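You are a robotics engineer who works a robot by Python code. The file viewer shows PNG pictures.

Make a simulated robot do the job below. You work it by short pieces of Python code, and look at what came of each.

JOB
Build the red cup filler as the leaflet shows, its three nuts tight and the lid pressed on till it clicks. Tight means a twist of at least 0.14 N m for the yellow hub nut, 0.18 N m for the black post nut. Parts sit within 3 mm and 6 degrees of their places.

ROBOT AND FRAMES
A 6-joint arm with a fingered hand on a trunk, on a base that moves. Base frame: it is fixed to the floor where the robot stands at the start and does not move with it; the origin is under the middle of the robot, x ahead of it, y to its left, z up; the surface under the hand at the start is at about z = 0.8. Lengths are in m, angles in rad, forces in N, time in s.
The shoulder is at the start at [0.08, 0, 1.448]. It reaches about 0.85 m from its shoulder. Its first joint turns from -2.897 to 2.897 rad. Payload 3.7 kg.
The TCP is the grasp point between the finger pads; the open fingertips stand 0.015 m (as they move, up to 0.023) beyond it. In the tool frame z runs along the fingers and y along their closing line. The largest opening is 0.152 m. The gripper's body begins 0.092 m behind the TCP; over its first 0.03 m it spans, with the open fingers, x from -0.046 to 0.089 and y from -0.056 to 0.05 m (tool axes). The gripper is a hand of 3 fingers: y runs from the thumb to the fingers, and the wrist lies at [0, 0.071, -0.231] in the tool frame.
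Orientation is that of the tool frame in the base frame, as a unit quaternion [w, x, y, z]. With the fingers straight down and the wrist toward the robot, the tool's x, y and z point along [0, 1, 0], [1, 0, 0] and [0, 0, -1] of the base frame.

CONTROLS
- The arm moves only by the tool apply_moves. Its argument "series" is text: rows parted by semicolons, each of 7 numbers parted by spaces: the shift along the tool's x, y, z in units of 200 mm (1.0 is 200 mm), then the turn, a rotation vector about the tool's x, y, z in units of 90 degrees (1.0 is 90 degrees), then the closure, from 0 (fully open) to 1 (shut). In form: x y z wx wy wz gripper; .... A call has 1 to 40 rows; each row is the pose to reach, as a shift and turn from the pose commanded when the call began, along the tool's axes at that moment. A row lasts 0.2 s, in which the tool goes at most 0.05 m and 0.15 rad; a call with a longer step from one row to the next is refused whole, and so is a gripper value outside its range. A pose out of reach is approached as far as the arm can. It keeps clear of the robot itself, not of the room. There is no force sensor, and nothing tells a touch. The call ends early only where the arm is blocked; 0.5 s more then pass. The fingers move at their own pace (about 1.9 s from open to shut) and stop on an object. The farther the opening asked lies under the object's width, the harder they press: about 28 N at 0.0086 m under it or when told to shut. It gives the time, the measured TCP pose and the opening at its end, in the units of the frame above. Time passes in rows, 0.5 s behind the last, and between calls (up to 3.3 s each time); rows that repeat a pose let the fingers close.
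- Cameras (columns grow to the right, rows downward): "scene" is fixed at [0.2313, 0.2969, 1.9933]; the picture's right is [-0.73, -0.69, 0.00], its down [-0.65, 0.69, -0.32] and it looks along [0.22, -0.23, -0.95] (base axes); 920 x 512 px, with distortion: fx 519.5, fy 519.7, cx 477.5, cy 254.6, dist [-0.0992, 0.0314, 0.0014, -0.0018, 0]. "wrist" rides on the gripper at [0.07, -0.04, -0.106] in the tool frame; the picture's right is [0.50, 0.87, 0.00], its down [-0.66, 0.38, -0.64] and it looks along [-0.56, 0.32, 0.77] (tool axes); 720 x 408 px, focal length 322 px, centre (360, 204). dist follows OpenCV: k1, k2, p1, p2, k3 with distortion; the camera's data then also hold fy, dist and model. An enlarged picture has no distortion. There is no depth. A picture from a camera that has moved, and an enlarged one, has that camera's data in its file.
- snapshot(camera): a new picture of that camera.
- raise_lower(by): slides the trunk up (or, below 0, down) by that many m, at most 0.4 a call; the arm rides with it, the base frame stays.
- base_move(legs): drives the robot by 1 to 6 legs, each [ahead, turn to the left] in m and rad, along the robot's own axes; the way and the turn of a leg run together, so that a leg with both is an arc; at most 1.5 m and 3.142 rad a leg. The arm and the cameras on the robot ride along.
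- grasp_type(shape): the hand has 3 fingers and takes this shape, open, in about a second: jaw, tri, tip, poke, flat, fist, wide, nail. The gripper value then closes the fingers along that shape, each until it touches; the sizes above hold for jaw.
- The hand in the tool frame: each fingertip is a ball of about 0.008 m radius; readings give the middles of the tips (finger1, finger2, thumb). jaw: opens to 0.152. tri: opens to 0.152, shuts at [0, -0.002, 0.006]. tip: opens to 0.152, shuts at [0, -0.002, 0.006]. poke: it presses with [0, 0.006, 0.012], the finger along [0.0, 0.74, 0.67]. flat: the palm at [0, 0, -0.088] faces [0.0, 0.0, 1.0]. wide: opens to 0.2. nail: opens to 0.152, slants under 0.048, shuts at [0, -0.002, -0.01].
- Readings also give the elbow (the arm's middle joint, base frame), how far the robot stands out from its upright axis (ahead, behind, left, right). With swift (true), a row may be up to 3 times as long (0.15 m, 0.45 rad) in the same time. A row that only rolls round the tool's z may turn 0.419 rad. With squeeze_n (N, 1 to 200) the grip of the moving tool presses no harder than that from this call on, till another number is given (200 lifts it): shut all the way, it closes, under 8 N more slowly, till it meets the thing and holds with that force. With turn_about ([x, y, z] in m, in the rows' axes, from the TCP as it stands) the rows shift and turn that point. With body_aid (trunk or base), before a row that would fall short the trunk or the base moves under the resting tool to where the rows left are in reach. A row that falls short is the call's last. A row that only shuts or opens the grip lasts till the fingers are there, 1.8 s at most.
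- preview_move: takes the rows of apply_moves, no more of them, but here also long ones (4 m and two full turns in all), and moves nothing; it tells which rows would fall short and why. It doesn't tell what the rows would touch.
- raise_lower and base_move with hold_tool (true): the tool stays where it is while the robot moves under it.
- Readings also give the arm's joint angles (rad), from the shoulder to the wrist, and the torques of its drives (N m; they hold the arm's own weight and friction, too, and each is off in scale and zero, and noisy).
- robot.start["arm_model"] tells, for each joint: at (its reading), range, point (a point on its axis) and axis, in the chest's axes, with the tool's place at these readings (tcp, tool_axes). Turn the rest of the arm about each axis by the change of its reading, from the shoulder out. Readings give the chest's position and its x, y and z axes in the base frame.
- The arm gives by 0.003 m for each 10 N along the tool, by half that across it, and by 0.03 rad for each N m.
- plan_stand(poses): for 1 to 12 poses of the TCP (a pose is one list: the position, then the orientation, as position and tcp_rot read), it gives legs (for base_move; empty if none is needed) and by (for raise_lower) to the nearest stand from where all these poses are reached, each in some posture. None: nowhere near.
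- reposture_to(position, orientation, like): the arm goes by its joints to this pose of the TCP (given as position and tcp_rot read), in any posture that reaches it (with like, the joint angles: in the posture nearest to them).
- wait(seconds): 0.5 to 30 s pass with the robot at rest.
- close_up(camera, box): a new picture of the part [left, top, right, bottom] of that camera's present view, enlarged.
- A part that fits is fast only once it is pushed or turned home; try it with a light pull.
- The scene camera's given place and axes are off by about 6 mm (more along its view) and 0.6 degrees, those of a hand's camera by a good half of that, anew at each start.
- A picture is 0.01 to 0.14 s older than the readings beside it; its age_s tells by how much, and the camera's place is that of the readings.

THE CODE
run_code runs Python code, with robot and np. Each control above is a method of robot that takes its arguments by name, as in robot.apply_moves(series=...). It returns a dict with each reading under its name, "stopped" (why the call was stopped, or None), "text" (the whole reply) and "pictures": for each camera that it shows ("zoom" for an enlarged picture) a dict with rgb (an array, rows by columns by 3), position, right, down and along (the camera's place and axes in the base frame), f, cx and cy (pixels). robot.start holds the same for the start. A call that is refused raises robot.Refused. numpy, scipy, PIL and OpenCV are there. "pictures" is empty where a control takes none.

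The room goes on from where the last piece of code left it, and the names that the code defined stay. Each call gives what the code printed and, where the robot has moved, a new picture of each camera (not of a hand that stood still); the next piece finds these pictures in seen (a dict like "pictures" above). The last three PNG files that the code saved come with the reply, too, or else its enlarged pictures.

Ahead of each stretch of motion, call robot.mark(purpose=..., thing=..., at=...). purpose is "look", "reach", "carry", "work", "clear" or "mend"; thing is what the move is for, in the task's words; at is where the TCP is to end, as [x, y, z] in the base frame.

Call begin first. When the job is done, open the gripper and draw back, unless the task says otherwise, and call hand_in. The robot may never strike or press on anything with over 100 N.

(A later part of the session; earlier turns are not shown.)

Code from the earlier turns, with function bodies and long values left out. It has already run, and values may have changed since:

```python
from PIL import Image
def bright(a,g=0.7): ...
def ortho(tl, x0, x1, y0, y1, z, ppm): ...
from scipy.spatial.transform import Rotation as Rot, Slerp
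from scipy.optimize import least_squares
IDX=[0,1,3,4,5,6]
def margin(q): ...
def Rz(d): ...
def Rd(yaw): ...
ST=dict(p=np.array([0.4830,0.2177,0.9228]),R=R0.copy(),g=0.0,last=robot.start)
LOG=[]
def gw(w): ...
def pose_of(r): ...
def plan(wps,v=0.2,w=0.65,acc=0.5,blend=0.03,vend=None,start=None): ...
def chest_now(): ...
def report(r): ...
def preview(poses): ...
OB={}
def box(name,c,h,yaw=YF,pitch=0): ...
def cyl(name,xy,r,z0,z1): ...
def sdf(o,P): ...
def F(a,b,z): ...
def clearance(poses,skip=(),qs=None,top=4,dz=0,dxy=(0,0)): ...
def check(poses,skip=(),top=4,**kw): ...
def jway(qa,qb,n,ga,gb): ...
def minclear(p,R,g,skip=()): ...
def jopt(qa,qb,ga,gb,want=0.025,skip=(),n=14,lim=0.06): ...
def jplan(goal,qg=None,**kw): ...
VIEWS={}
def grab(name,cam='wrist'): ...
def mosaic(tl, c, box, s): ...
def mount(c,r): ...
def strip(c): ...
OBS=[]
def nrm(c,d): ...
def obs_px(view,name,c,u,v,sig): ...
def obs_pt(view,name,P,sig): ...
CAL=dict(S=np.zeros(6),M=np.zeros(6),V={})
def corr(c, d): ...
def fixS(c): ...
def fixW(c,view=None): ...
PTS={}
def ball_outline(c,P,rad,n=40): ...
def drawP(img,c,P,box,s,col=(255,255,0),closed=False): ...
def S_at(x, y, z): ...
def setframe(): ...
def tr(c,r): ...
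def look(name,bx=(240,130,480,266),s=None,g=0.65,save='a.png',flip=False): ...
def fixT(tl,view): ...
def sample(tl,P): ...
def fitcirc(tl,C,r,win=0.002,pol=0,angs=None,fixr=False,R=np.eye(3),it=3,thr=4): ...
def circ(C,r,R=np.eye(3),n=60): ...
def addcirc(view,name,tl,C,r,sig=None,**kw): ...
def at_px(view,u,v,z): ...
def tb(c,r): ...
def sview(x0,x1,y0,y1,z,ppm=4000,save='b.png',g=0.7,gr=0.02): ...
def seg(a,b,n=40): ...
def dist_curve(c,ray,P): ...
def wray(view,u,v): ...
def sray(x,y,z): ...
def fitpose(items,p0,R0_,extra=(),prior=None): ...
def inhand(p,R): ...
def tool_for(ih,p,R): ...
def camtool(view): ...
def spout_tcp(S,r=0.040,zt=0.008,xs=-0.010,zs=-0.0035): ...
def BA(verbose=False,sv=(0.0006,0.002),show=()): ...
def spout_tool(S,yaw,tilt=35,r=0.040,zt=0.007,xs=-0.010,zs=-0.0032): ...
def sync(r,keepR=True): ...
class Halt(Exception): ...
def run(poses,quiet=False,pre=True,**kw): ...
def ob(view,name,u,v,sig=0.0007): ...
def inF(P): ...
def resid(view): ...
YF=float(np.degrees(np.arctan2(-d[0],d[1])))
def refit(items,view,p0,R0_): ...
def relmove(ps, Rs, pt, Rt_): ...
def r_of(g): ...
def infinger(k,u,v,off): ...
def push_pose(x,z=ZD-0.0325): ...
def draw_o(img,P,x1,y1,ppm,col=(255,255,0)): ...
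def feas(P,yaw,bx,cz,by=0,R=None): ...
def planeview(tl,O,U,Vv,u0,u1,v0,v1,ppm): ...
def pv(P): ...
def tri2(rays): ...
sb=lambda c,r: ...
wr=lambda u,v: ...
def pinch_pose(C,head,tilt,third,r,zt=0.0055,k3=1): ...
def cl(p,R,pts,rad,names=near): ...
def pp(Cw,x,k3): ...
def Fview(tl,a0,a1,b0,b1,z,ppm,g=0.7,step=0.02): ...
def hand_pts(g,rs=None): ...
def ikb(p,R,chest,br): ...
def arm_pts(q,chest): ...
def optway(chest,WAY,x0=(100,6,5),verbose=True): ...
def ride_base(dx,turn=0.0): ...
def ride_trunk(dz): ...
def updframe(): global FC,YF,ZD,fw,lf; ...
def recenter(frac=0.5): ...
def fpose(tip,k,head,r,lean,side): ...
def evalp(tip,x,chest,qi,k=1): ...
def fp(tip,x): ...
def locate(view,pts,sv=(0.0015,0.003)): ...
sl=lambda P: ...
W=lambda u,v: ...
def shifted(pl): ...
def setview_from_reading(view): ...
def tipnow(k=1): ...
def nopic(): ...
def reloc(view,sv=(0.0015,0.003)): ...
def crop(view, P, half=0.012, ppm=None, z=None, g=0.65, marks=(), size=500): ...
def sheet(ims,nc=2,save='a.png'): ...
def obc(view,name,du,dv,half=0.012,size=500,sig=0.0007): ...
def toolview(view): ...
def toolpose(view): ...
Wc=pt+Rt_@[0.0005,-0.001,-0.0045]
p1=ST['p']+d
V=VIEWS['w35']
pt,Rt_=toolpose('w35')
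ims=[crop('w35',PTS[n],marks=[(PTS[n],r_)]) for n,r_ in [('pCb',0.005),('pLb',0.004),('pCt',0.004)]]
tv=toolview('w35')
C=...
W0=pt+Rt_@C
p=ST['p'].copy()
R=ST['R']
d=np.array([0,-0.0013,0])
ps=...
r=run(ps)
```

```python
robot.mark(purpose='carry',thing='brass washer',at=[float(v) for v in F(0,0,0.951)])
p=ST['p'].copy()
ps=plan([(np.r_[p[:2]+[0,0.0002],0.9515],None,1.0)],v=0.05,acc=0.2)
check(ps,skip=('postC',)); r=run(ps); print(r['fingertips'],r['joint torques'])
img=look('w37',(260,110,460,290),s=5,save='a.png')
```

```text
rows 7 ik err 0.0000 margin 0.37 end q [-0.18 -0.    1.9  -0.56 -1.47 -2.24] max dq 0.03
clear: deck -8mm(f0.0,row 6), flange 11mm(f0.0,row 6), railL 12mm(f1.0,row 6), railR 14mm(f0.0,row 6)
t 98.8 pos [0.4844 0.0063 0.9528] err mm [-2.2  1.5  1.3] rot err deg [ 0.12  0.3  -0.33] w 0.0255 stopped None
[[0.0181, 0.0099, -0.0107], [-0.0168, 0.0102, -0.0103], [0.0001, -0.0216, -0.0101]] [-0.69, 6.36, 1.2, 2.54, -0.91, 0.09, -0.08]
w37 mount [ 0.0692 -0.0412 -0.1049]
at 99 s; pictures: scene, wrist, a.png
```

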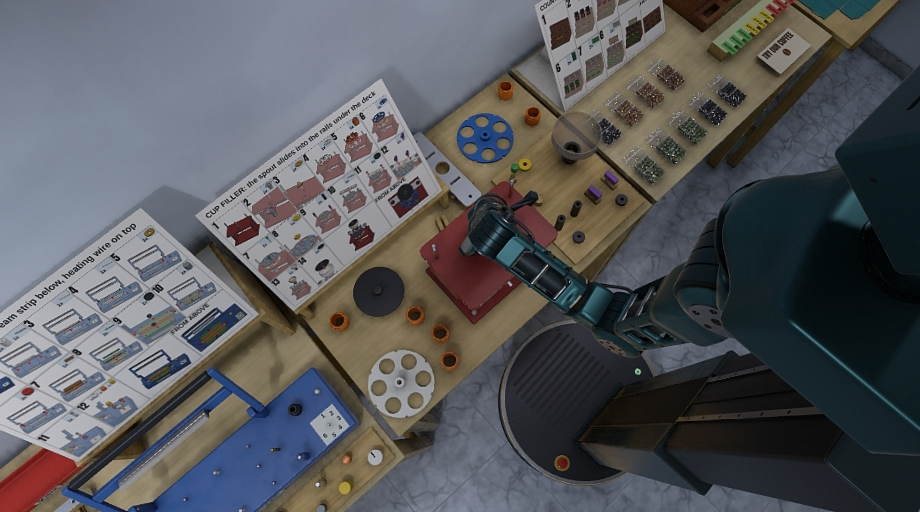

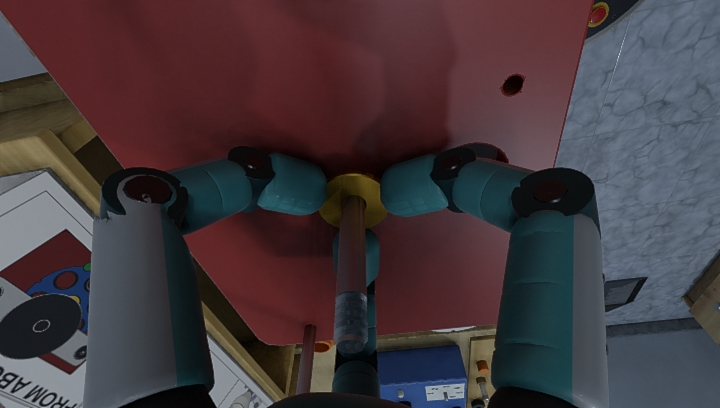

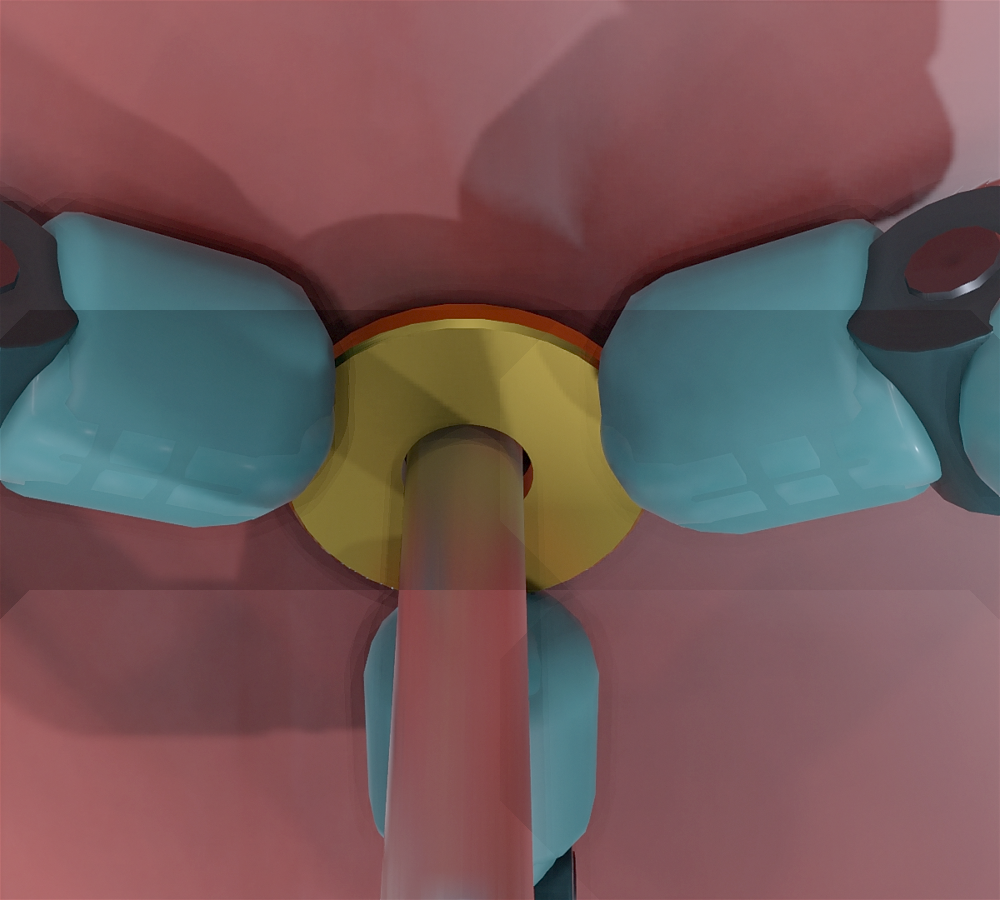

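```python
print(PTS['whub'],[ (o[0]) for o in OBS if o[1]=='whub'])
tl,img=sview(0.34,0.54,0.24,0.44,0.8045,ppm=4000,save='a.png')
TW=tl
ims=[]
for v in ('w34b','w35'):
    ims.append(bright(ortho(fixT(VIEWS[v]['tl'],v),0.34,0.54,0.24,0.44,0.8045,3000),0.7))
sheet(ims,save='b.png')
```

```text
[0.438  0.3421 0.8338] ['w15', 'S']
at 99 s; pictures: a.png, b.png
```

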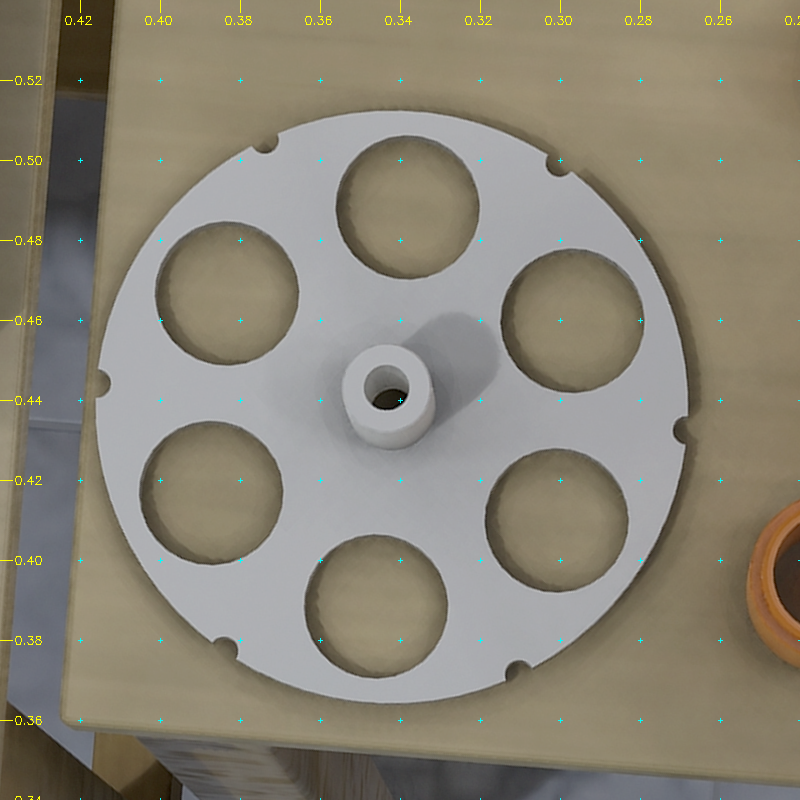

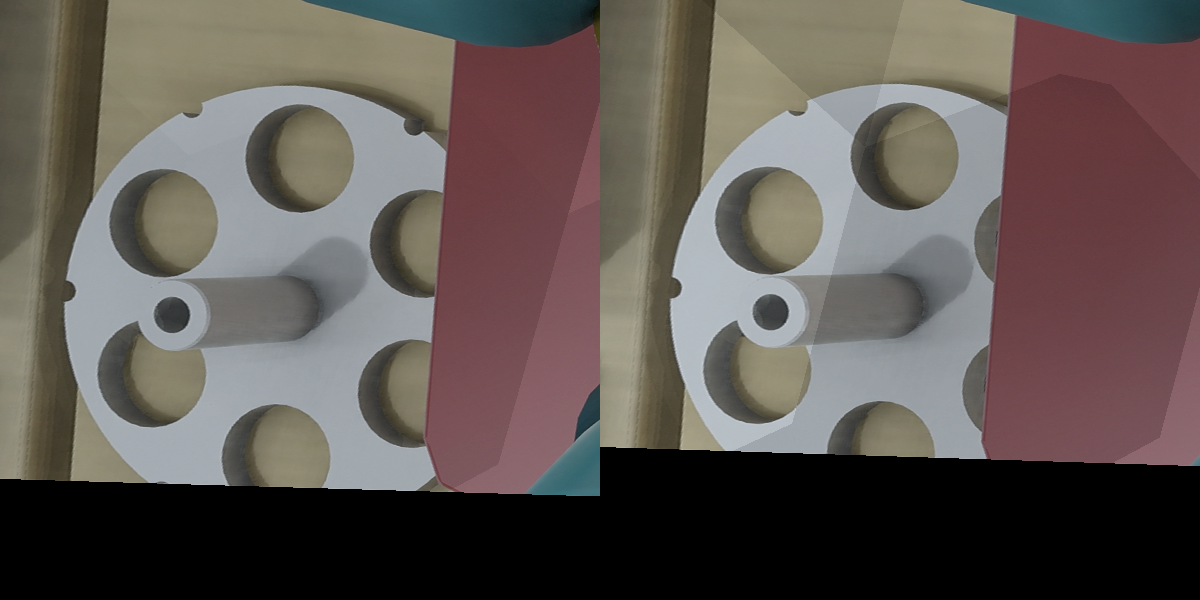

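```python
from scipy.ndimage import gaussian_filter1d as gf
def edgefit(tls,circles,p0,R0_,win=0.002,free=(1,1,1,1,1,1),rfree=(),it=4,thr=5,step=4.0,verbose=True,prior=None,mask=None):
    """circles: (centre in the part, r, pol, group[, angles]); groups in rfree get a fitted radius"""
    p=np.array(p0,float);R=R0_.copy(); dr={g:0.0 for g in rfree}; free=np.array(free,bool)
    for k in range(it):
        w=max(win*0.55**k,0.0005); s=np.linspace(-w,w,41); M=[]
        for tl in tls:
            o=tl[0]['position']
            for ci in circles:
                c,r,pol,g=ci[:4]; a=np.radians(ci[4] if len(ci)>4 else np.arange(0,360,step if r<0.03 else step/3)); r=r+dr.get(g,0)
                D=np.stack([np.cos(a),np.sin(a),0*a],1); P=p+(np.array(c)+D[:,None,:]*(r+s)[None,:,None])@R.T
                I,ok=sample(tl,P); I=255*(I/255)**0.6
                sg=max(1.0,0.00015/(s[1]-s[0])); G=gf(I,sg,axis=1,order=1)*sg*2.5
                m=np.linalg.norm(G,axis=2) if pol==0 else pol*G.sum(2)/1.7
                j=m.argmax(1); ok=ok&(m.max(1)>thr)&(j>0)&(j<40)
                if mask is not None: ok&=mask(I)
                for i in np.where(ok)[0]:
                    d=P[i,j[i]]-o; M.append((*o,*d/np.linalg.norm(d),*c,ci[1],list(rfree).index(g) if g in rfree else -1))
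        M=np.array(M); gi=M[:,10].astype(int)
        def pose(x):
            y=np.zeros(6); y[free]=x[:free.sum()]; return p+y[:3],Rot.from_rotvec(y[3:]).as_matrix()@R
        def res(x):
            pp_,RR=pose(x); o=(M[:,:3]-pp_)@RR; d=M[:,3:6]@RR; t=(M[:,8]-o[:,2])/d[:,2]; h=o+d*t[:,None]
            e=np.linalg.norm(h[:,:2]-M[:,6:8],axis=1)-M[:,9]-np.r_[x[free.sum():],0][gi]
            return np.r_[e/0.0001,prior(pp_,RR) if prior else []]
        sol=least_squares(res,np.r_[np.zeros(free.sum()),[dr[g] for g in rfree]],loss='cauchy',f_scale=max(1.2,w/0.0004),x_scale=np.r_[np.array([.001]*3+[.02]*3)[free],[.001]*len(rfree)])
        p,R=pose(sol.x); dr={g:sol.x[free.sum()+i] for i,g in enumerate(rfree)}
    if verbose: print('edges',len(M),'inl %.2f'%(np.abs(sol.fun)<2).mean(),'p',p.round(5),'tilt',np.degrees(R[:2,2]).round(2),'ang %.2f'%np.degrees(np.arctan2(R[1,0],R[0,0])),{g:round(v*1000,2) for g,v in dr.items()})
    return p,R
def show(view,circles,p,R,save='a.png',col=(255,0,255),im=None,tf=None):
    V=VIEWS[view]; im=V['img'].copy() if im is None else im; c=fixW(V['c'],view)
    for ci in circles: drawP(im,c,p+circ(ci[0],ci[1])@R.T,V['bx'],V['s'],col)
    if save: Image.fromarray(im).save(save)
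    return im
def dircs(a): return np.array([np.cos(np.radians(a)),np.sin(np.radians(a)),0])
WD=[(0.05*dircs(60*k),0.018,1,'h') for k in range(6)]+[(np.zeros(3),0.074,-1,'o')]
pW,RW=edgefit([fixT(TW,'S')],WD,[0.438,0.342,0.8045],Rz(-4.6),free=(1,1,0,0,0,1),rfree=('h','o'))
edgefit([fixT(TW,'S')],WD,[0.438,0.342,0.8045],Rz(-4.6),free=(1,1,1,0,0,1),rfree=('h','o'))
edgefit([fixT(VIEWS['w35']['tl'],'w35')],WD,pW,RW,free=(1,1,1,0,0,1),rfree=('h','o'),win=0.003)
a=np.degrees(np.arctan2(*(PTS['pinhole']-PTS['pCb'])[1::-1])); print('pin dir',a, 'hole dir',np.degrees(np.arctan2(*(PTS['hole']-PTS['pCb'])[1::-1])),YF)
c,_=chest_now(); print(c)
for y in (165,180,195,205):
    for cz in (c[2],1.44):
        ok,q=feas([0.438,0.342,0.823],y,c[0],cz); print(y,round(cz,2),ok,q[IDX].round(2),round(margin(q),2))
nopic()
```

```text
edges 786 inl 1.00 p [0.4381 0.3422 0.8045] tilt [0. 0.] ang -4.54 {'h': np.float64(-0.03), 'o': np.float64(0.06)}
edges 786 inl 1.00 p [0.438  0.3421 0.8053] tilt [0. 0.] ang -4.54 {'h': np.float64(-0.04), 'o': np.float64(0.01)}
edges 470 inl 0.96 p [0.4381 0.343  0.8044] tilt [0. 0.] ang -4.58 {'h': np.float64(-0.04), 'o': np.float64(0.04)}
pin dir -154.60691949490246 hole dir 175.32048231129923 -4.506227194995003
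[0.0681 0.0007 1.4735]
165 1.47 True [-1.02  0.52  0.62 -0.78 -1.06 -1.49] 0.59
165 1.44 True [-1.02  0.43  0.92 -0.72 -1.22 -1.65] 0.79
180 1.47 True [-1.    0.43  0.79 -0.74 -0.94 -1.78] 0.76
180 1.44 True [-1.    0.37  1.03 -0.66 -1.08 -1.91] 0.93
195 1.47 True [-0.97  0.36  0.9  -0.62 -0.8  -2.09] 0.86
195 1.44 True [-0.97  0.31  1.11 -0.55 -0.94 -2.21] 0.79
205 1.47 True [-0.94  0.33  0.95 -0.5  -0.71 -2.35] 0.66
205 1.44 True [-0.94  0.29  1.15 -0.43 -0.85 -2.45] 0.55
at 99 s; pictures: x.png
```

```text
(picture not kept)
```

```python
OB.pop('wdisc',None); cyl('wdisc',pW[:2],0.074,0.7985,0.8045); cyl('whub',pW[:2],0.011,0.8045,0.8325)
p=ST['p'].copy(); R=ST['R']; g1=gw(0.044)
robot.mark(purpose='clear',thing='brass washer',at=[float(v) for v in F(0,0,1.04)])
ps=[(p,R,g1)]+plan([(np.r_[p[:2],1.045],None,g1),(np.array([0.45,0.20,1.035]),Rd(170),0.6),(np.r_[pW[:2],0.93],Rd(192),0.5),(np.r_[pW[:2],0.875],Rd(195),0.5)],v=0.22,start=(p,R,g1),blend=0.025)
qs=check(ps,skip=('deck','flange','railL','railR'),top=6); print(len(ps)); clearance(ps[6:],(),None,4)
for a in ps: print(a[0],round(a[2],2))
nopic()
```

```text
rows 16 ik err 0.0000 margin 0.24 end q [-0.96  0.3   1.21 -0.52 -1.   -2.27] max dq 0.17
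clear: funnel 5mm(f0.0,row 0), postC 16mm(f1.0,row 1), postL 34mm(f2.0,row 6), whub 42mm(f1.0,row 15), wallL 46mm(f1.1,row 0), cup0 49mm(f0.0,row 15)
16
clear: postL 34mm(f2.0,row 0), whub 42mm(f1.0,row 9), cup0 49mm(f0.0,row 9), wdisc 56mm(f0.0,row 9)
[0.4866 0.0048 0.9515] 0.71
[0.4866 0.0048 0.9649] 0.71
[0.4866 0.0048 0.9972] 0.71
[0.4859 0.0085 1.0358] 0.71
[0.4799 0.0405 1.0432] 0.69
[0.4723 0.0809 1.0411] 0.67
[0.4647 0.1214 1.039 ] 0.64
[0.4572 0.1618 1.037 ] 0.62
[0.4504 0.2012 1.0308] 0.6
[0.447  0.2363 1.0082] 0.57
[0.4441 0.2706 0.9828] 0.55
[0.4412 0.305  0.9574] 0.53
[0.4387 0.335  0.9313] 0.5
[0.4381 0.3422 0.9036] 0.5
[0.4381 0.3422 0.8836] 0.5
[0.4381 0.3422 0.875 ] 0.5
at 99 s; pictures: x.png
```

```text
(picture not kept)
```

```python
run(ps[:4],quiet=True) if False else None
robot.mark(purpose='clear',thing='brass washer',at=[float(v) for v in F(0,0,1.04)])
r=run(ps[:1])
robot.mark(purpose='reach',thing='white disc',at=[float(pW[0]),float(pW[1]),0.823])
r=run(ps[1:])
r=robot.grasp_type(shape='jaw'); ST['last']=r; ST['g']=0.0; report(r); print(r['shape'],r['fingertips'])
img=look('w38',(180,20,540,290),s=3.5,save='a.png')
```

```text
t 100.0 pos [0.4848 0.0054 0.9537] err mm [-1.8  0.6  2.2] rot err deg [ 0.17  0.19 -0.23] w 0.046 stopped None
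t 103.5 pos [0.4385 0.3436 0.8753] err mm [0.4 1.4 0.3] rot err deg [ 0.05  0.25 -0.46] w 0.0751 stopped None
t 104.4 pos [0.4403 0.3429 0.8751] err mm [2.2 0.7 0.1] rot err deg [ 0.14  0.18 -0.46] w 0.1436 stopped None
jaw [[0.071, 0.0422, 0.006], [-0.0723, 0.0423, 0.007], [-0.0002, -0.0845, 0.0076]]
w38 mount [ 0.0698 -0.0396 -0.1049]
at 104 s; pictures: scene, wrist, a.png
```

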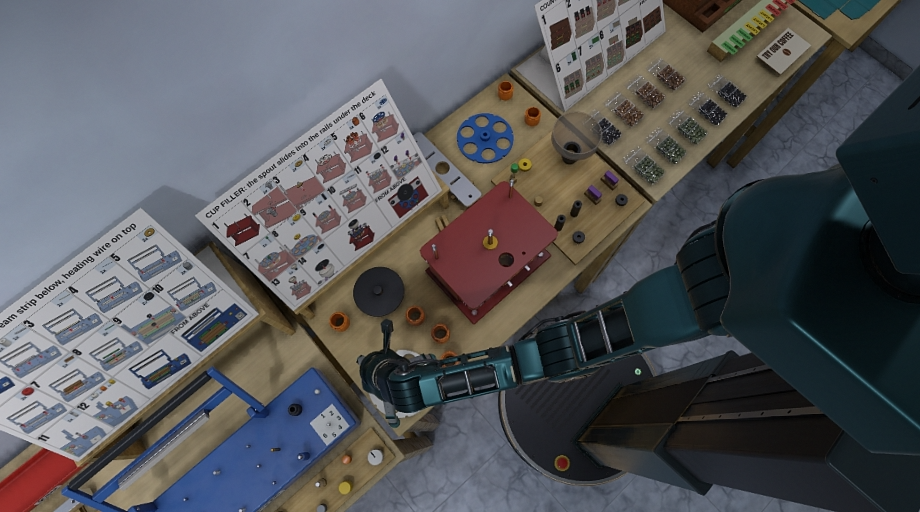

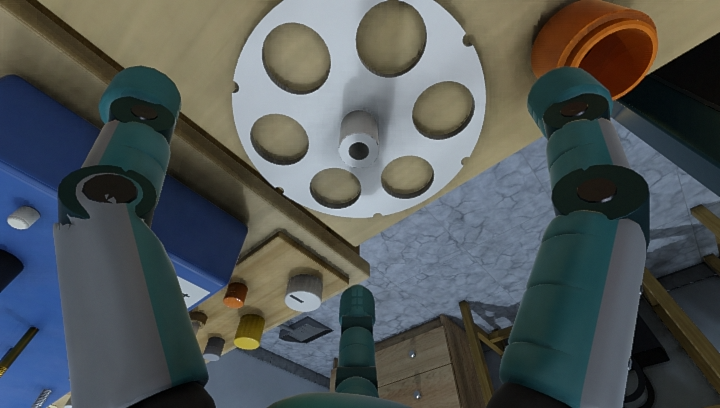

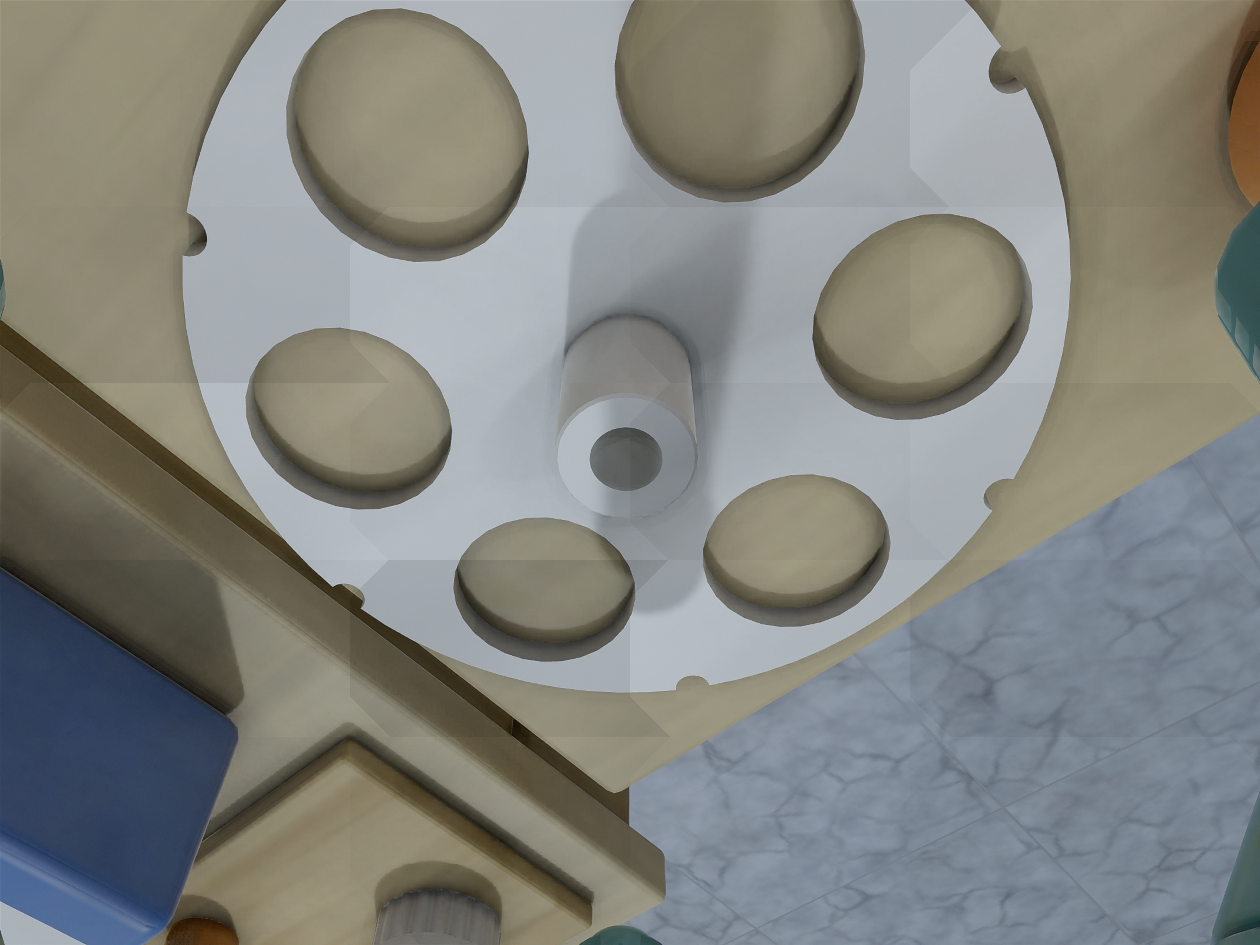

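```python
tl=fixT(VIEWS['w38']['tl'],'w38')
p1,R1=edgefit([tl],WD,pW,RW,rfree=('h',),win=0.003)
for h in (0.026,0.027,0.028,0.029,0.03):
    C,r,fr,sd=fitcirc(tl,p1+R1@[0,0,h],0.0055,win=0.003,pol=1); print(h,((R1.T@(C-p1))*1000).round(2),r,fr)
    C,r,fr,sd=fitcirc(tl,C,0.011,win=0.001); print('   ',((R1.T@(C-p1))*1000).round(2),r,fr)
pt,Rt_=toolpose('w38'); print(pt,ST['p'],pose_of(ST['last'])[0])
nopic()
```

```text
edges 701 inl 1.00 p [0.4383 0.3434 0.8048] tilt [ 0.   -0.04] ang -4.62 {'h': np.float64(0.01)}
0.026 [-0.9  0.8 26. ] 0.005638125 1.0
    [-0.95  0.81 26.  ] 0.010652259186160943 0.9666666666666667
0.027 [-0.45  0.41 27.  ] 0.005600625 1.0
    [-0.5   0.42 27.  ] 0.01058205873029818 0.9666666666666667
0.028 [-0.    0.01 28.  ] 0.0055631249999999995 1.0
    [-0.05  0.02 28.  ] 0.010512355766025355 0.9583333333333334
0.029 [ 0.44 -0.38 29.  ] 0.005525625 1.0
    [ 0.4  -0.37 29.  ] 0.010441521737632003 0.9583333333333334
0.03 [ 0.89 -0.77 30.  ] 0.005488125 1.0
    [ 0.85 -0.76 30.  ] 0.010372109311485168 0.9583333333333334
[0.4397 0.3436 0.8747] [0.4381 0.3422 0.875 ] [0.4403 0.3429 0.8751]
at 104 s; pictures: x.png
```

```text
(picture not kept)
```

```python
WD=[(0.05*dircs(60*k),0.018,1,'h') for k in range(6)]+[(np.zeros(3),0.074,-1,'o'),(np.array([0,0,0.028]),0.00556,1,'b')]
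WD=[(c,r,(1 if g!='o' else -1),g) for c,r,_,g in WD]
pg=np.r_[ST['p'][:2]+[-0.0008,0],0.8235]
robot.mark(purpose='reach',thing='white disc',at=[float(v) for v in pg])
ps=plan([(pg+[0,0,0.022],None,0.62,0.04),(pg,None,0.72,0.05)],v=0.05)
check(ps,top=5); print(len(ps))
r=run(ps)
r=run([(pg,ST['R'],1.0)],squeeze_n=20); print(r['fingertips'])
img=look('w39',(180,60,540,330),s=3.5,save='a.png')
p2,R2=edgefit([fixT(VIEWS['w39']['tl'],'w39')],WD,p1,R1,win=0.003); print(toolpose('w39')[0])
```

```text
rows 7 ik err 0.0000 margin 0.75 end q [-0.96  0.36  0.91 -0.62 -0.8  -2.1 ] max dq 0.06
clear: wdisc 5mm(f0.0,row 6), whub 8mm(f2.0,row 6), table 11mm(f0.0,row 6), cup0 24mm(f0.0,row 0), cup1 56mm(f0.0,row 0)
7
t 106.4 pos [0.4385 0.346  0.8234] err mm [ 1.2  3.8 -0.1] rot err deg [ 0.14  0.18 -0.46] w 0.0491 stopped None
t 108.1 pos [0.4396 0.3433 0.8226] err mm [ 2.3  1.1 -0.9] rot err deg [ 0.14  0.18 -0.46] w 0.0167 stopped None
[[0.0143, 0.0085, 0.0064], [-0.0128, 0.0083, 0.0063], [-0.0004, -0.0175, 0.0059]]
w39 mount [ 0.0691 -0.0397 -0.1055]
edges 565 inl 0.97 p [0.4399 0.3447 0.805 ] tilt [ 0.06 -0.06] ang -5.13 {}
[0.4388 0.3446 0.8229]
at 108 s; pictures: scene, wrist, a.png
```

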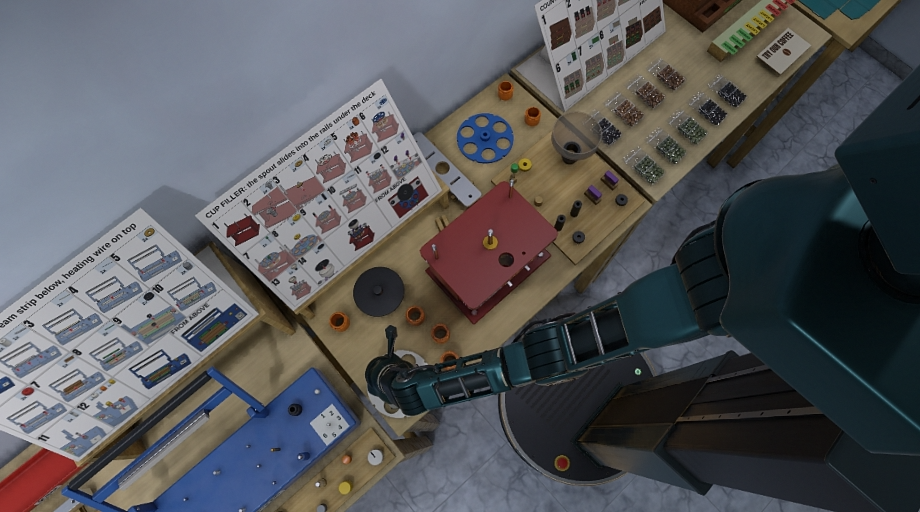

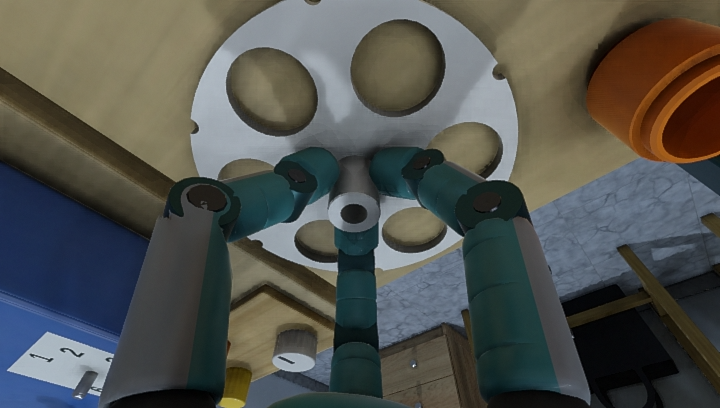

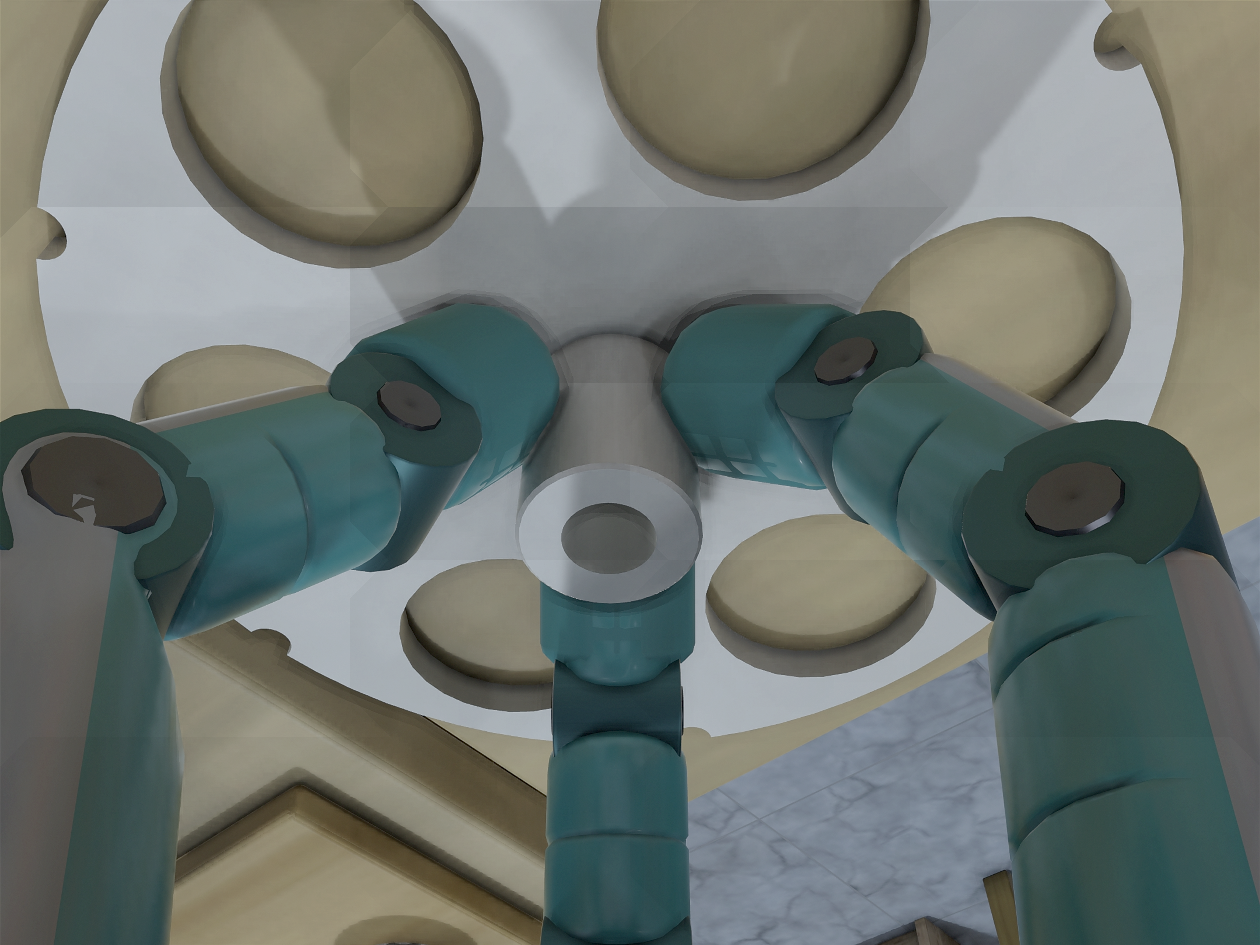

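```python
def heldcheck(poses,pts,skip=(),top=3):
    out={}
    for i in range(len(poses)):
        for t in (0.5,1.0):
            a=poses[i-1] if i else (ST['p'],ST['R'],0); b=poses[i]
            P=(1-t)*(pts@a[1].T+a[0])+t*(pts@b[1].T+b[0])
            for n,o in OB.items():
                if n in skip: continue
                d=sdf(o,P).min()
                if n not in out or d<out[n][0]: out[n]=(d,i)
    print('held:',', '.join('%s %.0fmm(row %d)'%(n,d*1000,i) for n,(d,i) in sorted(out.items(),key=lambda x:x[1][0])[:top]))
def discpts(r,z,rs=None): return np.vstack([circ([0,0,z],rr,n=max(6,int(rr*600))) for rr in np.linspace(0,r,8)])
OB.pop('wdisc');OB.pop('whub')
p=ST['p'].copy()
yawP=135+0.5
ps=plan([(p+[0,0,0.07],None,1.0,0.15),(np.array([0.44,0.27,1.04]),Rd(182),1.0),(F(-0.01,0.06,1.066),Rd(146),1.0),(F(0,0,1.062),Rd(yawP),1.0),(F(0,0,1.050),Rd(yawP),1.0,0.06)],v=0.2,acc=0.4)
check(ps); heldcheck(ps,discpts(0.074,0.024),skip=('table',),top=4)
robot.mark(purpose='carry',thing='white disc',at=[float(v) for v in F(0,0,0.977)])
r=run(ps)
img=look('w40',(180,0,540,306),s=3.5,save='a.png')
```

```text
rows 17 ik err 0.0000 margin 0.17 end q [-0.18  0.11  2.17 -0.57 -1.79 -2.45] max dq 0.17
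clear: postC 23mm(f1.0,row 16), table 27mm(f0.0,row 0), cup0 48mm(f0.2,row 0), postL 59mm(f2.0,row 11)
held: postC 8mm(row 16), postL 10mm(row 11), cup0 22mm(row 0), postR 38mm(row 16)
t 112.0 pos [0.4864 0.0059 1.0484] err mm [ 0.3  0.5 -1.6] rot err deg [ 0.03  0.51 -0.32] w 0.0176 stopped None
w40 mount [ 0.07   -0.0392 -0.1044]
at 112 s; pictures: scene, wrist, a.png
```

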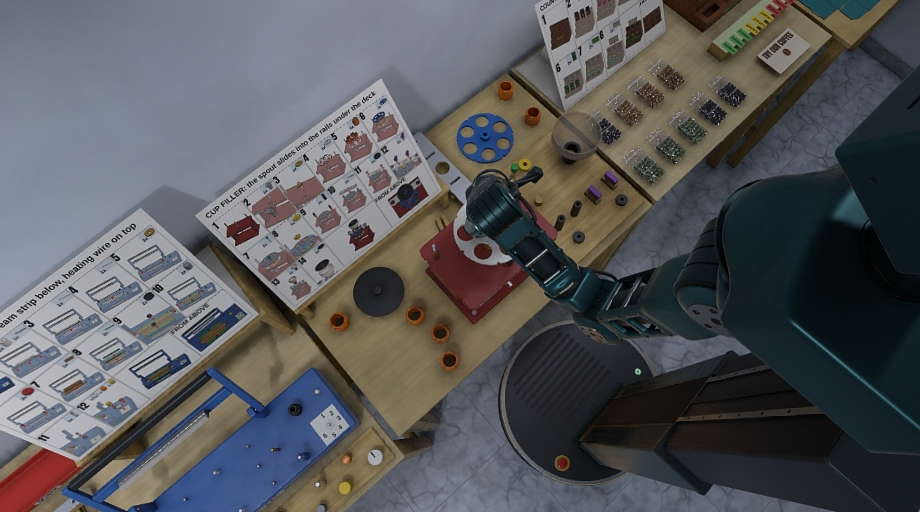

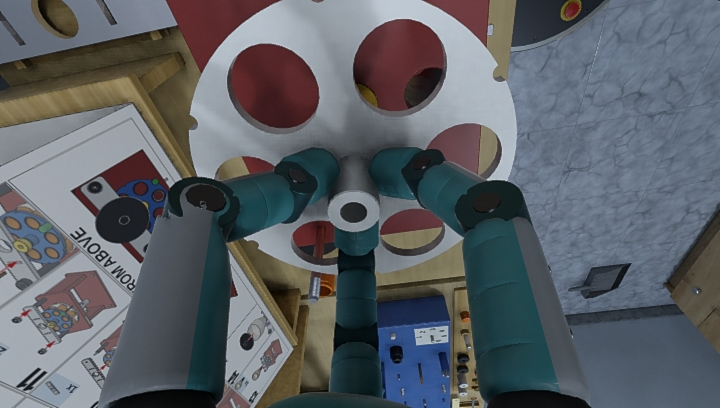

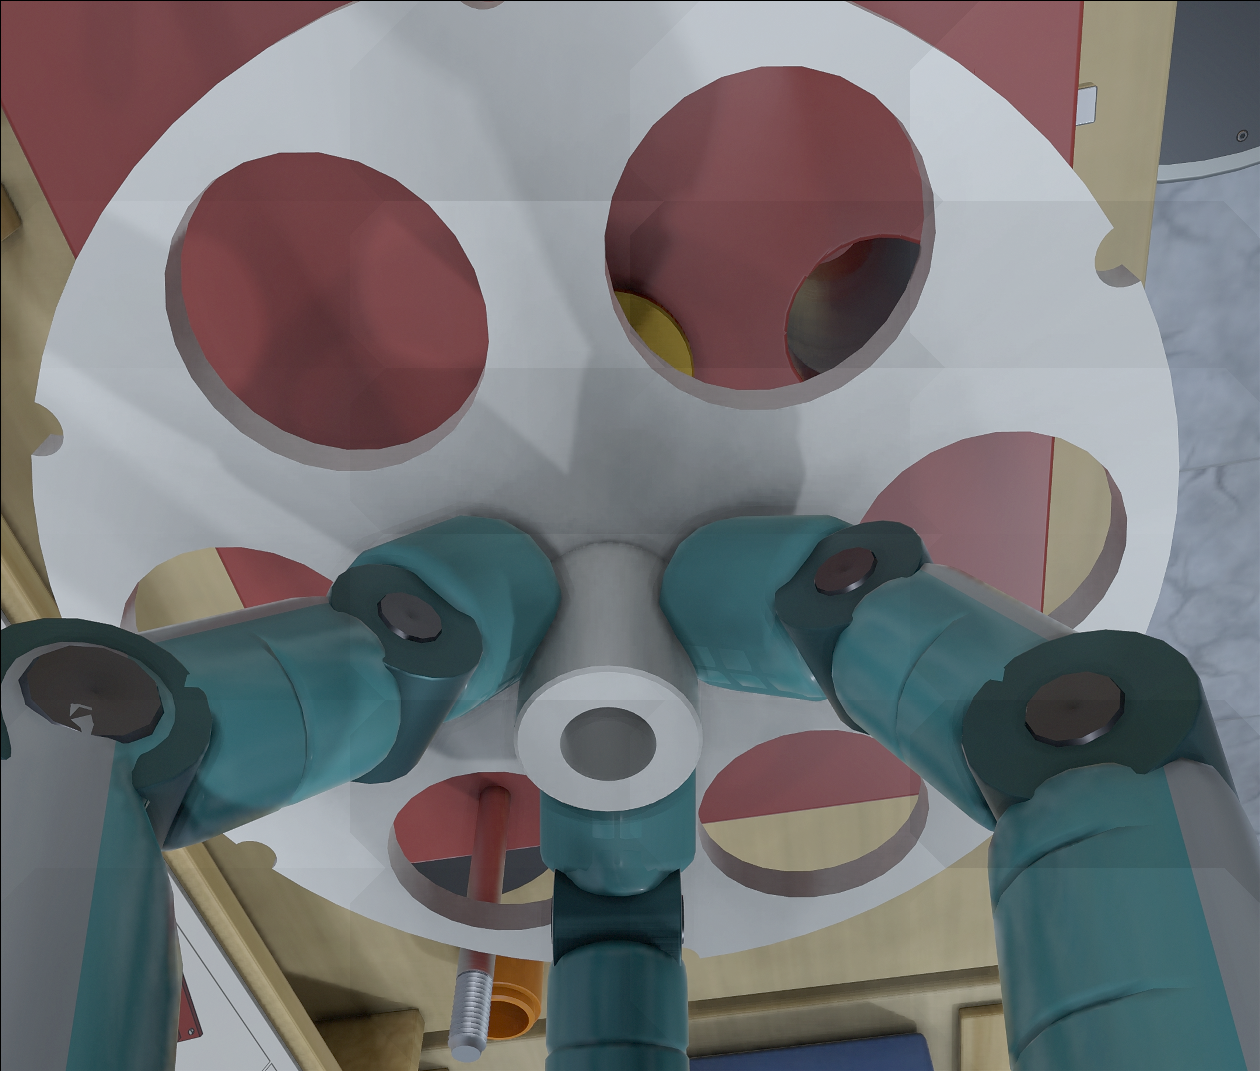

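```python
V=VIEWS['w40']; CAL['V']['w40']=np.zeros(6)
addcirc('w40','hole',V['tl'],PTS['hole'],0.0162,win=0.003,fixr=True,angs=np.r_[-120:30:2.0])
ims=[crop('w40',PTS[n],marks=[(PTS[n],r_)],half=h) for n,r_,h in [('hole',0.0162,0.024),('pLb',0.004,0.012),('pLt',0.003,0.012)]]
pt,Rt_=toolpose('w40')
p3,R3=edgefit([fixT(V['tl'],'w40')],WD,pt+[0,0,-0.018],Rz(-64.6),win=0.003); print(pt)
TS,img=sview(0.39,0.58,-0.09,0.10,p3[2],ppm=2640,save=None,gr=0)
p4,R4=edgefit([fixT(TS,'S')],WD[:7],p3,R3,win=0.002,free=(1,1,0,0,0,1))
for ci in WD[:7]: draw_o(img,p4+circ(ci[0],ci[1])@R4.T,0.58,0.10,2640,(255,0,255))
ims.append(img); sheet(ims)
```

```text
w40 hole [0.4376 0.0109 0.9495] r 0.0162 inl 0.83
edges 686 inl 0.97 p [0.4865 0.006  1.0302] tilt [-0.29 -1.44] ang -65.87 {}
[0.4859 0.0073 1.0476]
edges 262 inl 0.61 p [0.4846 0.0051 1.0302] tilt [-0.28 -1.45] ang -65.53 {}
at 112 s; pictures: a.png
```

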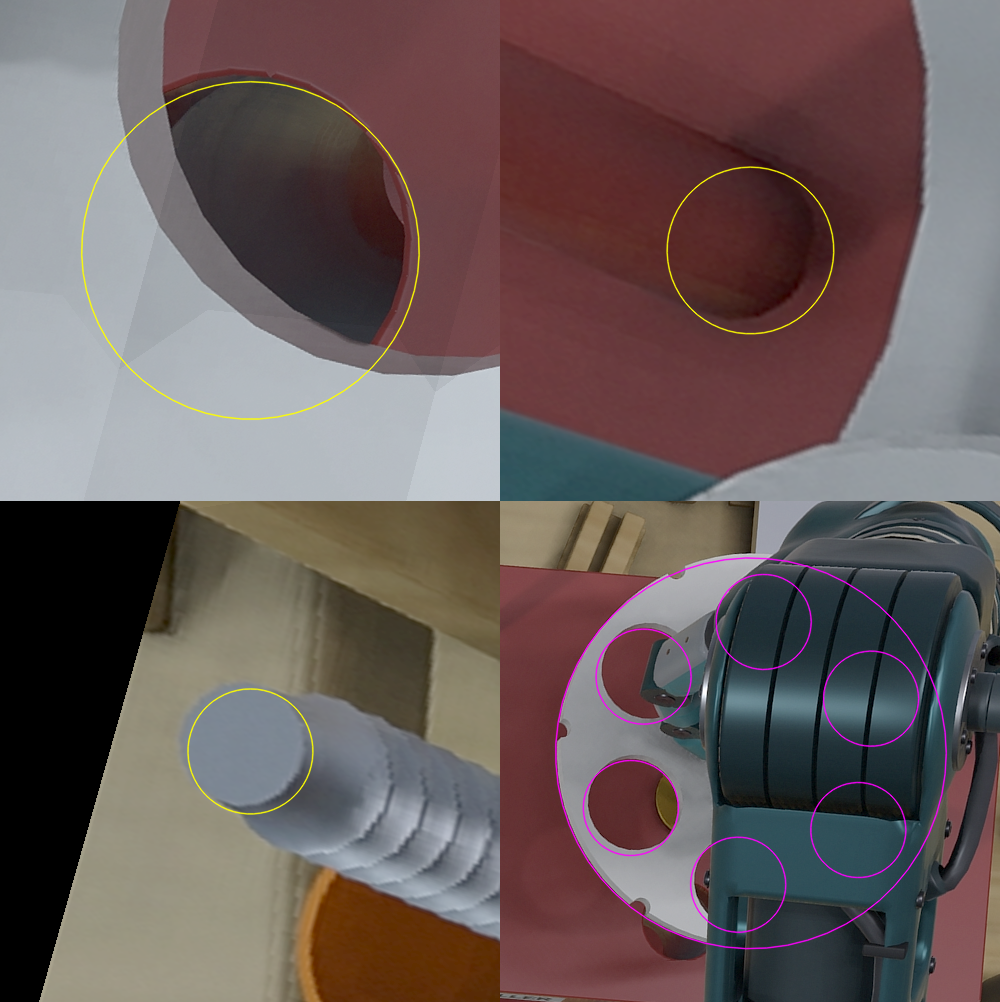

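```python
obc('w40','pLb',-19,-14); obc('w40','pLt',-8,-6); reloc('w40')
pt,Rt_=toolpose('w40'); print(pt)
p3,R3=edgefit([fixT(V['tl'],'w40')],WD,p3,R3,win=0.002)
p4,R4=edgefit([fixT(TS,'S')],WD[:7],p3,R3,win=0.0008,free=(1,1,0,0,0,1))
p5,R5=edgefit([fixT(TS,'S'),fixT(V['tl'],'w40')],WD[:7],p3,R3,win=0.0008)
img=bright(ortho(fixT(TS,'S'),0.40,0.57,-0.0,0.09,p3[2],6000),0.7)
for ci in WD[:7]: draw_o(img,p3+circ(ci[0],ci[1])@R3.T,0.57,0.09,6000,(255,0,255))
Image.fromarray(img).save('a.png')
```

```text
w40 V [ 0.0003 -0.0007 -0.0021  0.0005  0.0008  0.0004]
w40 hole(0.0,-0.0) pLb(0.0,0.0) pLt(-0.0,0.0)
[0.485  0.0055 1.0487]
edges 685 inl 0.97 p [0.4856 0.0042 1.0312] tilt [-0.23 -1.43] ang -65.85 {}
edges 342 inl 0.85 p [0.4857 0.0038 1.0312] tilt [-0.23 -1.43] ang -65.87 {}
edges 919 inl 0.88 p [0.4856 0.004  1.0314] tilt [-0.16 -1.4 ] ang -65.86 {}
at 112 s; pictures: a.png
```

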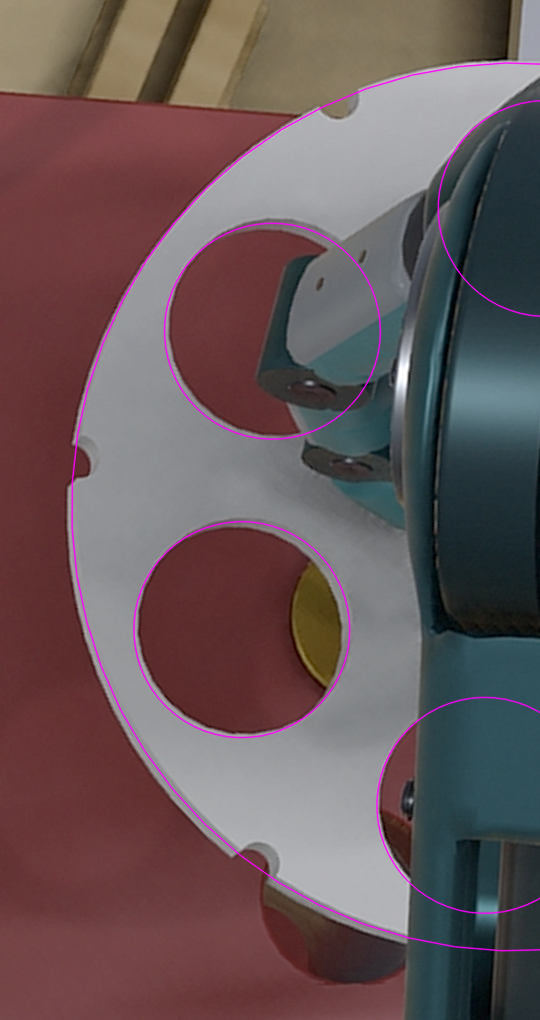

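```python
pn,Rn=relmove(p5,R5,[0.4860,0.0052,1.0270],Rz(-64.6))
print(pn-ST['p'])
ps=plan([(pn,Rn,1.0)],v=0.02,w=0.06); print(len(ps)); r=run(ps)
def wfit(name,circles,pg,Rg,bx=(180,0,540,306),s=3.5,win=0.002,**kw):
    look(name,bx,s=s,save='a.png'); return VIEWS[name]
V=wfit('w41',WD,None,None); CAL['V']['w41']=CAL['V']['w40'].copy()
addcirc('w41','hole',V['tl'],PTS['hole'],0.0162,win=0.003,fixr=True,angs=np.r_[-120:30:2.0])
ims=[crop('w41',PTS[n],marks=[(PTS[n],r_)],half=h) for n,r_,h in [('pLb',0.004,0.012),('pLt',0.003,0.012)]]
sheet(ims)
p3,R3=edgefit([fixT(V['tl'],'w41')],WD,[0.4860,0.0052,1.0270],Rz(-64.6),win=0.003)
TS,img=sview(0.39,0.58,-0.09,0.10,p3[2],ppm=2640,save=None,gr=0)
p4,R4=edgefit([fixT(TS,'S')],WD[:6],p3,R3,win=0.001,free=(1,1,0,0,0,1))
```

```text
[ 0.0004  0.0016 -0.0044]
3
t 113.1 pos [0.4881 0.0076 1.044 ] err mm [ 1.6  0.5 -1.6] rot err deg [ 0.19  0.09 -0.1 ] w 0.0177 stopped None
w41 mount [ 0.0719 -0.0381 -0.106 ]
w41 hole [0.4352 0.009  0.9495] r 0.0162 inl 0.73
edges 681 inl 0.98 p [0.4857 0.0043 1.0283] tilt [-0.37  0.04] ang -64.61 {}
edges 220 inl 0.80 p [0.4865 0.0053 1.0283] tilt [-0.37  0.05] ang -64.66 {}
at 113 s; pictures: scene, wrist, a.png
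```

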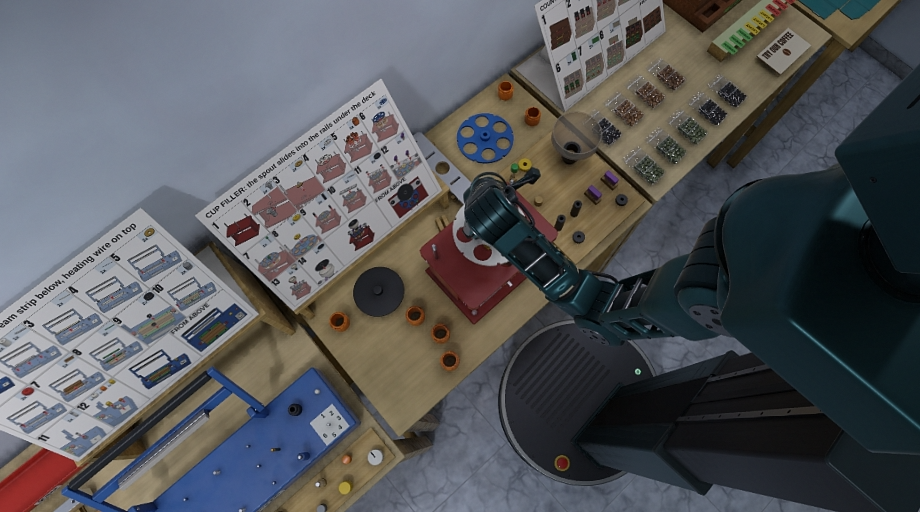

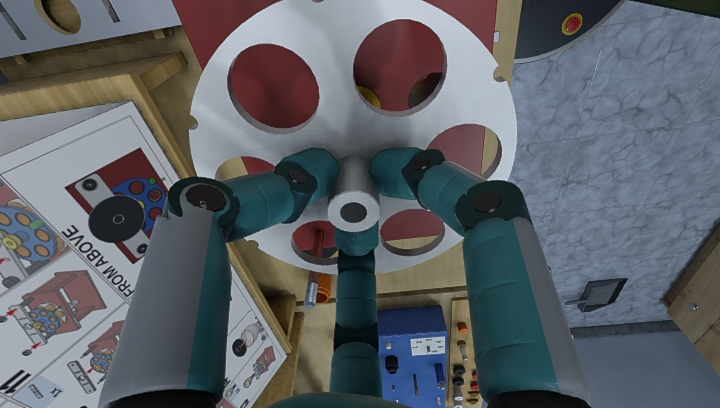

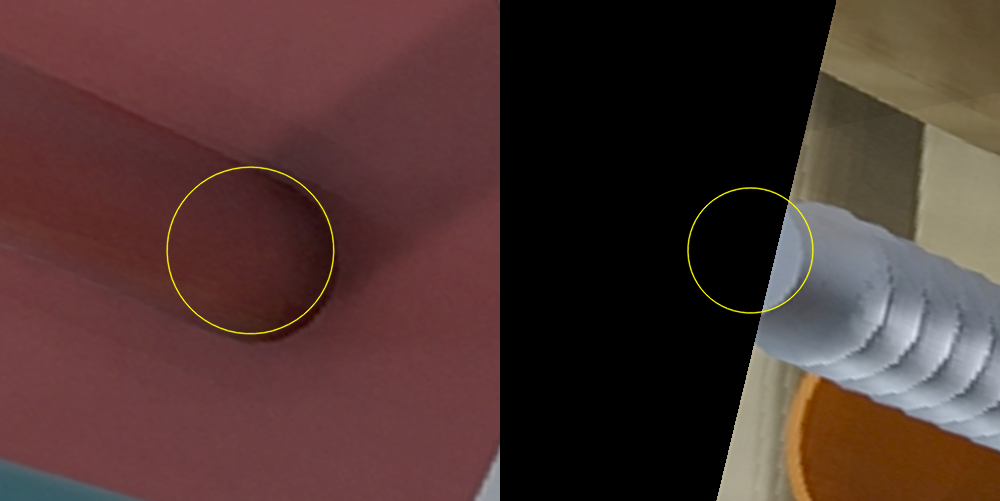

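```python
p=ST['p'].copy(); e0=pose_of(ST['last'])[0]-p
ps=plan([(p+[-0.0003,0,-0.011],None,1.0)],v=0.02); r=run(ps); print(r['joint torques'],r['fingertips'])
e=pose_of(r)[0]-ST['p']
if e[2]<0.0015:
    zb=1.0223-0.011   # disc bottom now
    dz=(0.9526+0.0005)-zb
    ps=plan([(ST['p']+[0,0,dz],None,1.0)],v=0.05,acc=0.2); r=run(ps); print(r['joint torques'],r['fingertips'])
V=wfit('w42',WD,None,None)
```

```text
t 114.2 pos [0.4859 0.0072 1.0328] err mm [-0.3  0.1 -1.8] rot err deg [ 0.2   0.34 -0.25] w 0.0187 stopped None
[-1.08, 9.65, 1.08, 3.11, -0.64, 0.54, 0.15] [[0.013, 0.0078, 0.0058], [-0.0128, 0.0072, 0.0051], [-0.0006, -0.0173, 0.0054]]
t 116.1 pos [0.4847 0.0071 0.9759] err mm [-1.5  0.  -0.5] rot err deg [ 0.25  0.24 -0.1 ] w 0.0187 stopped None
[-1.25, 5.93, 1.03, 2.84, -0.62, -0.32, -0.04] [[0.013, 0.0078, 0.0058], [-0.0128, 0.0072, 0.0051], [-0.0006, -0.0173, 0.0054]]
w42 mount [ 0.0698 -0.0404 -0.1056]
at 116 s; pictures: scene, wrist, a.png
```

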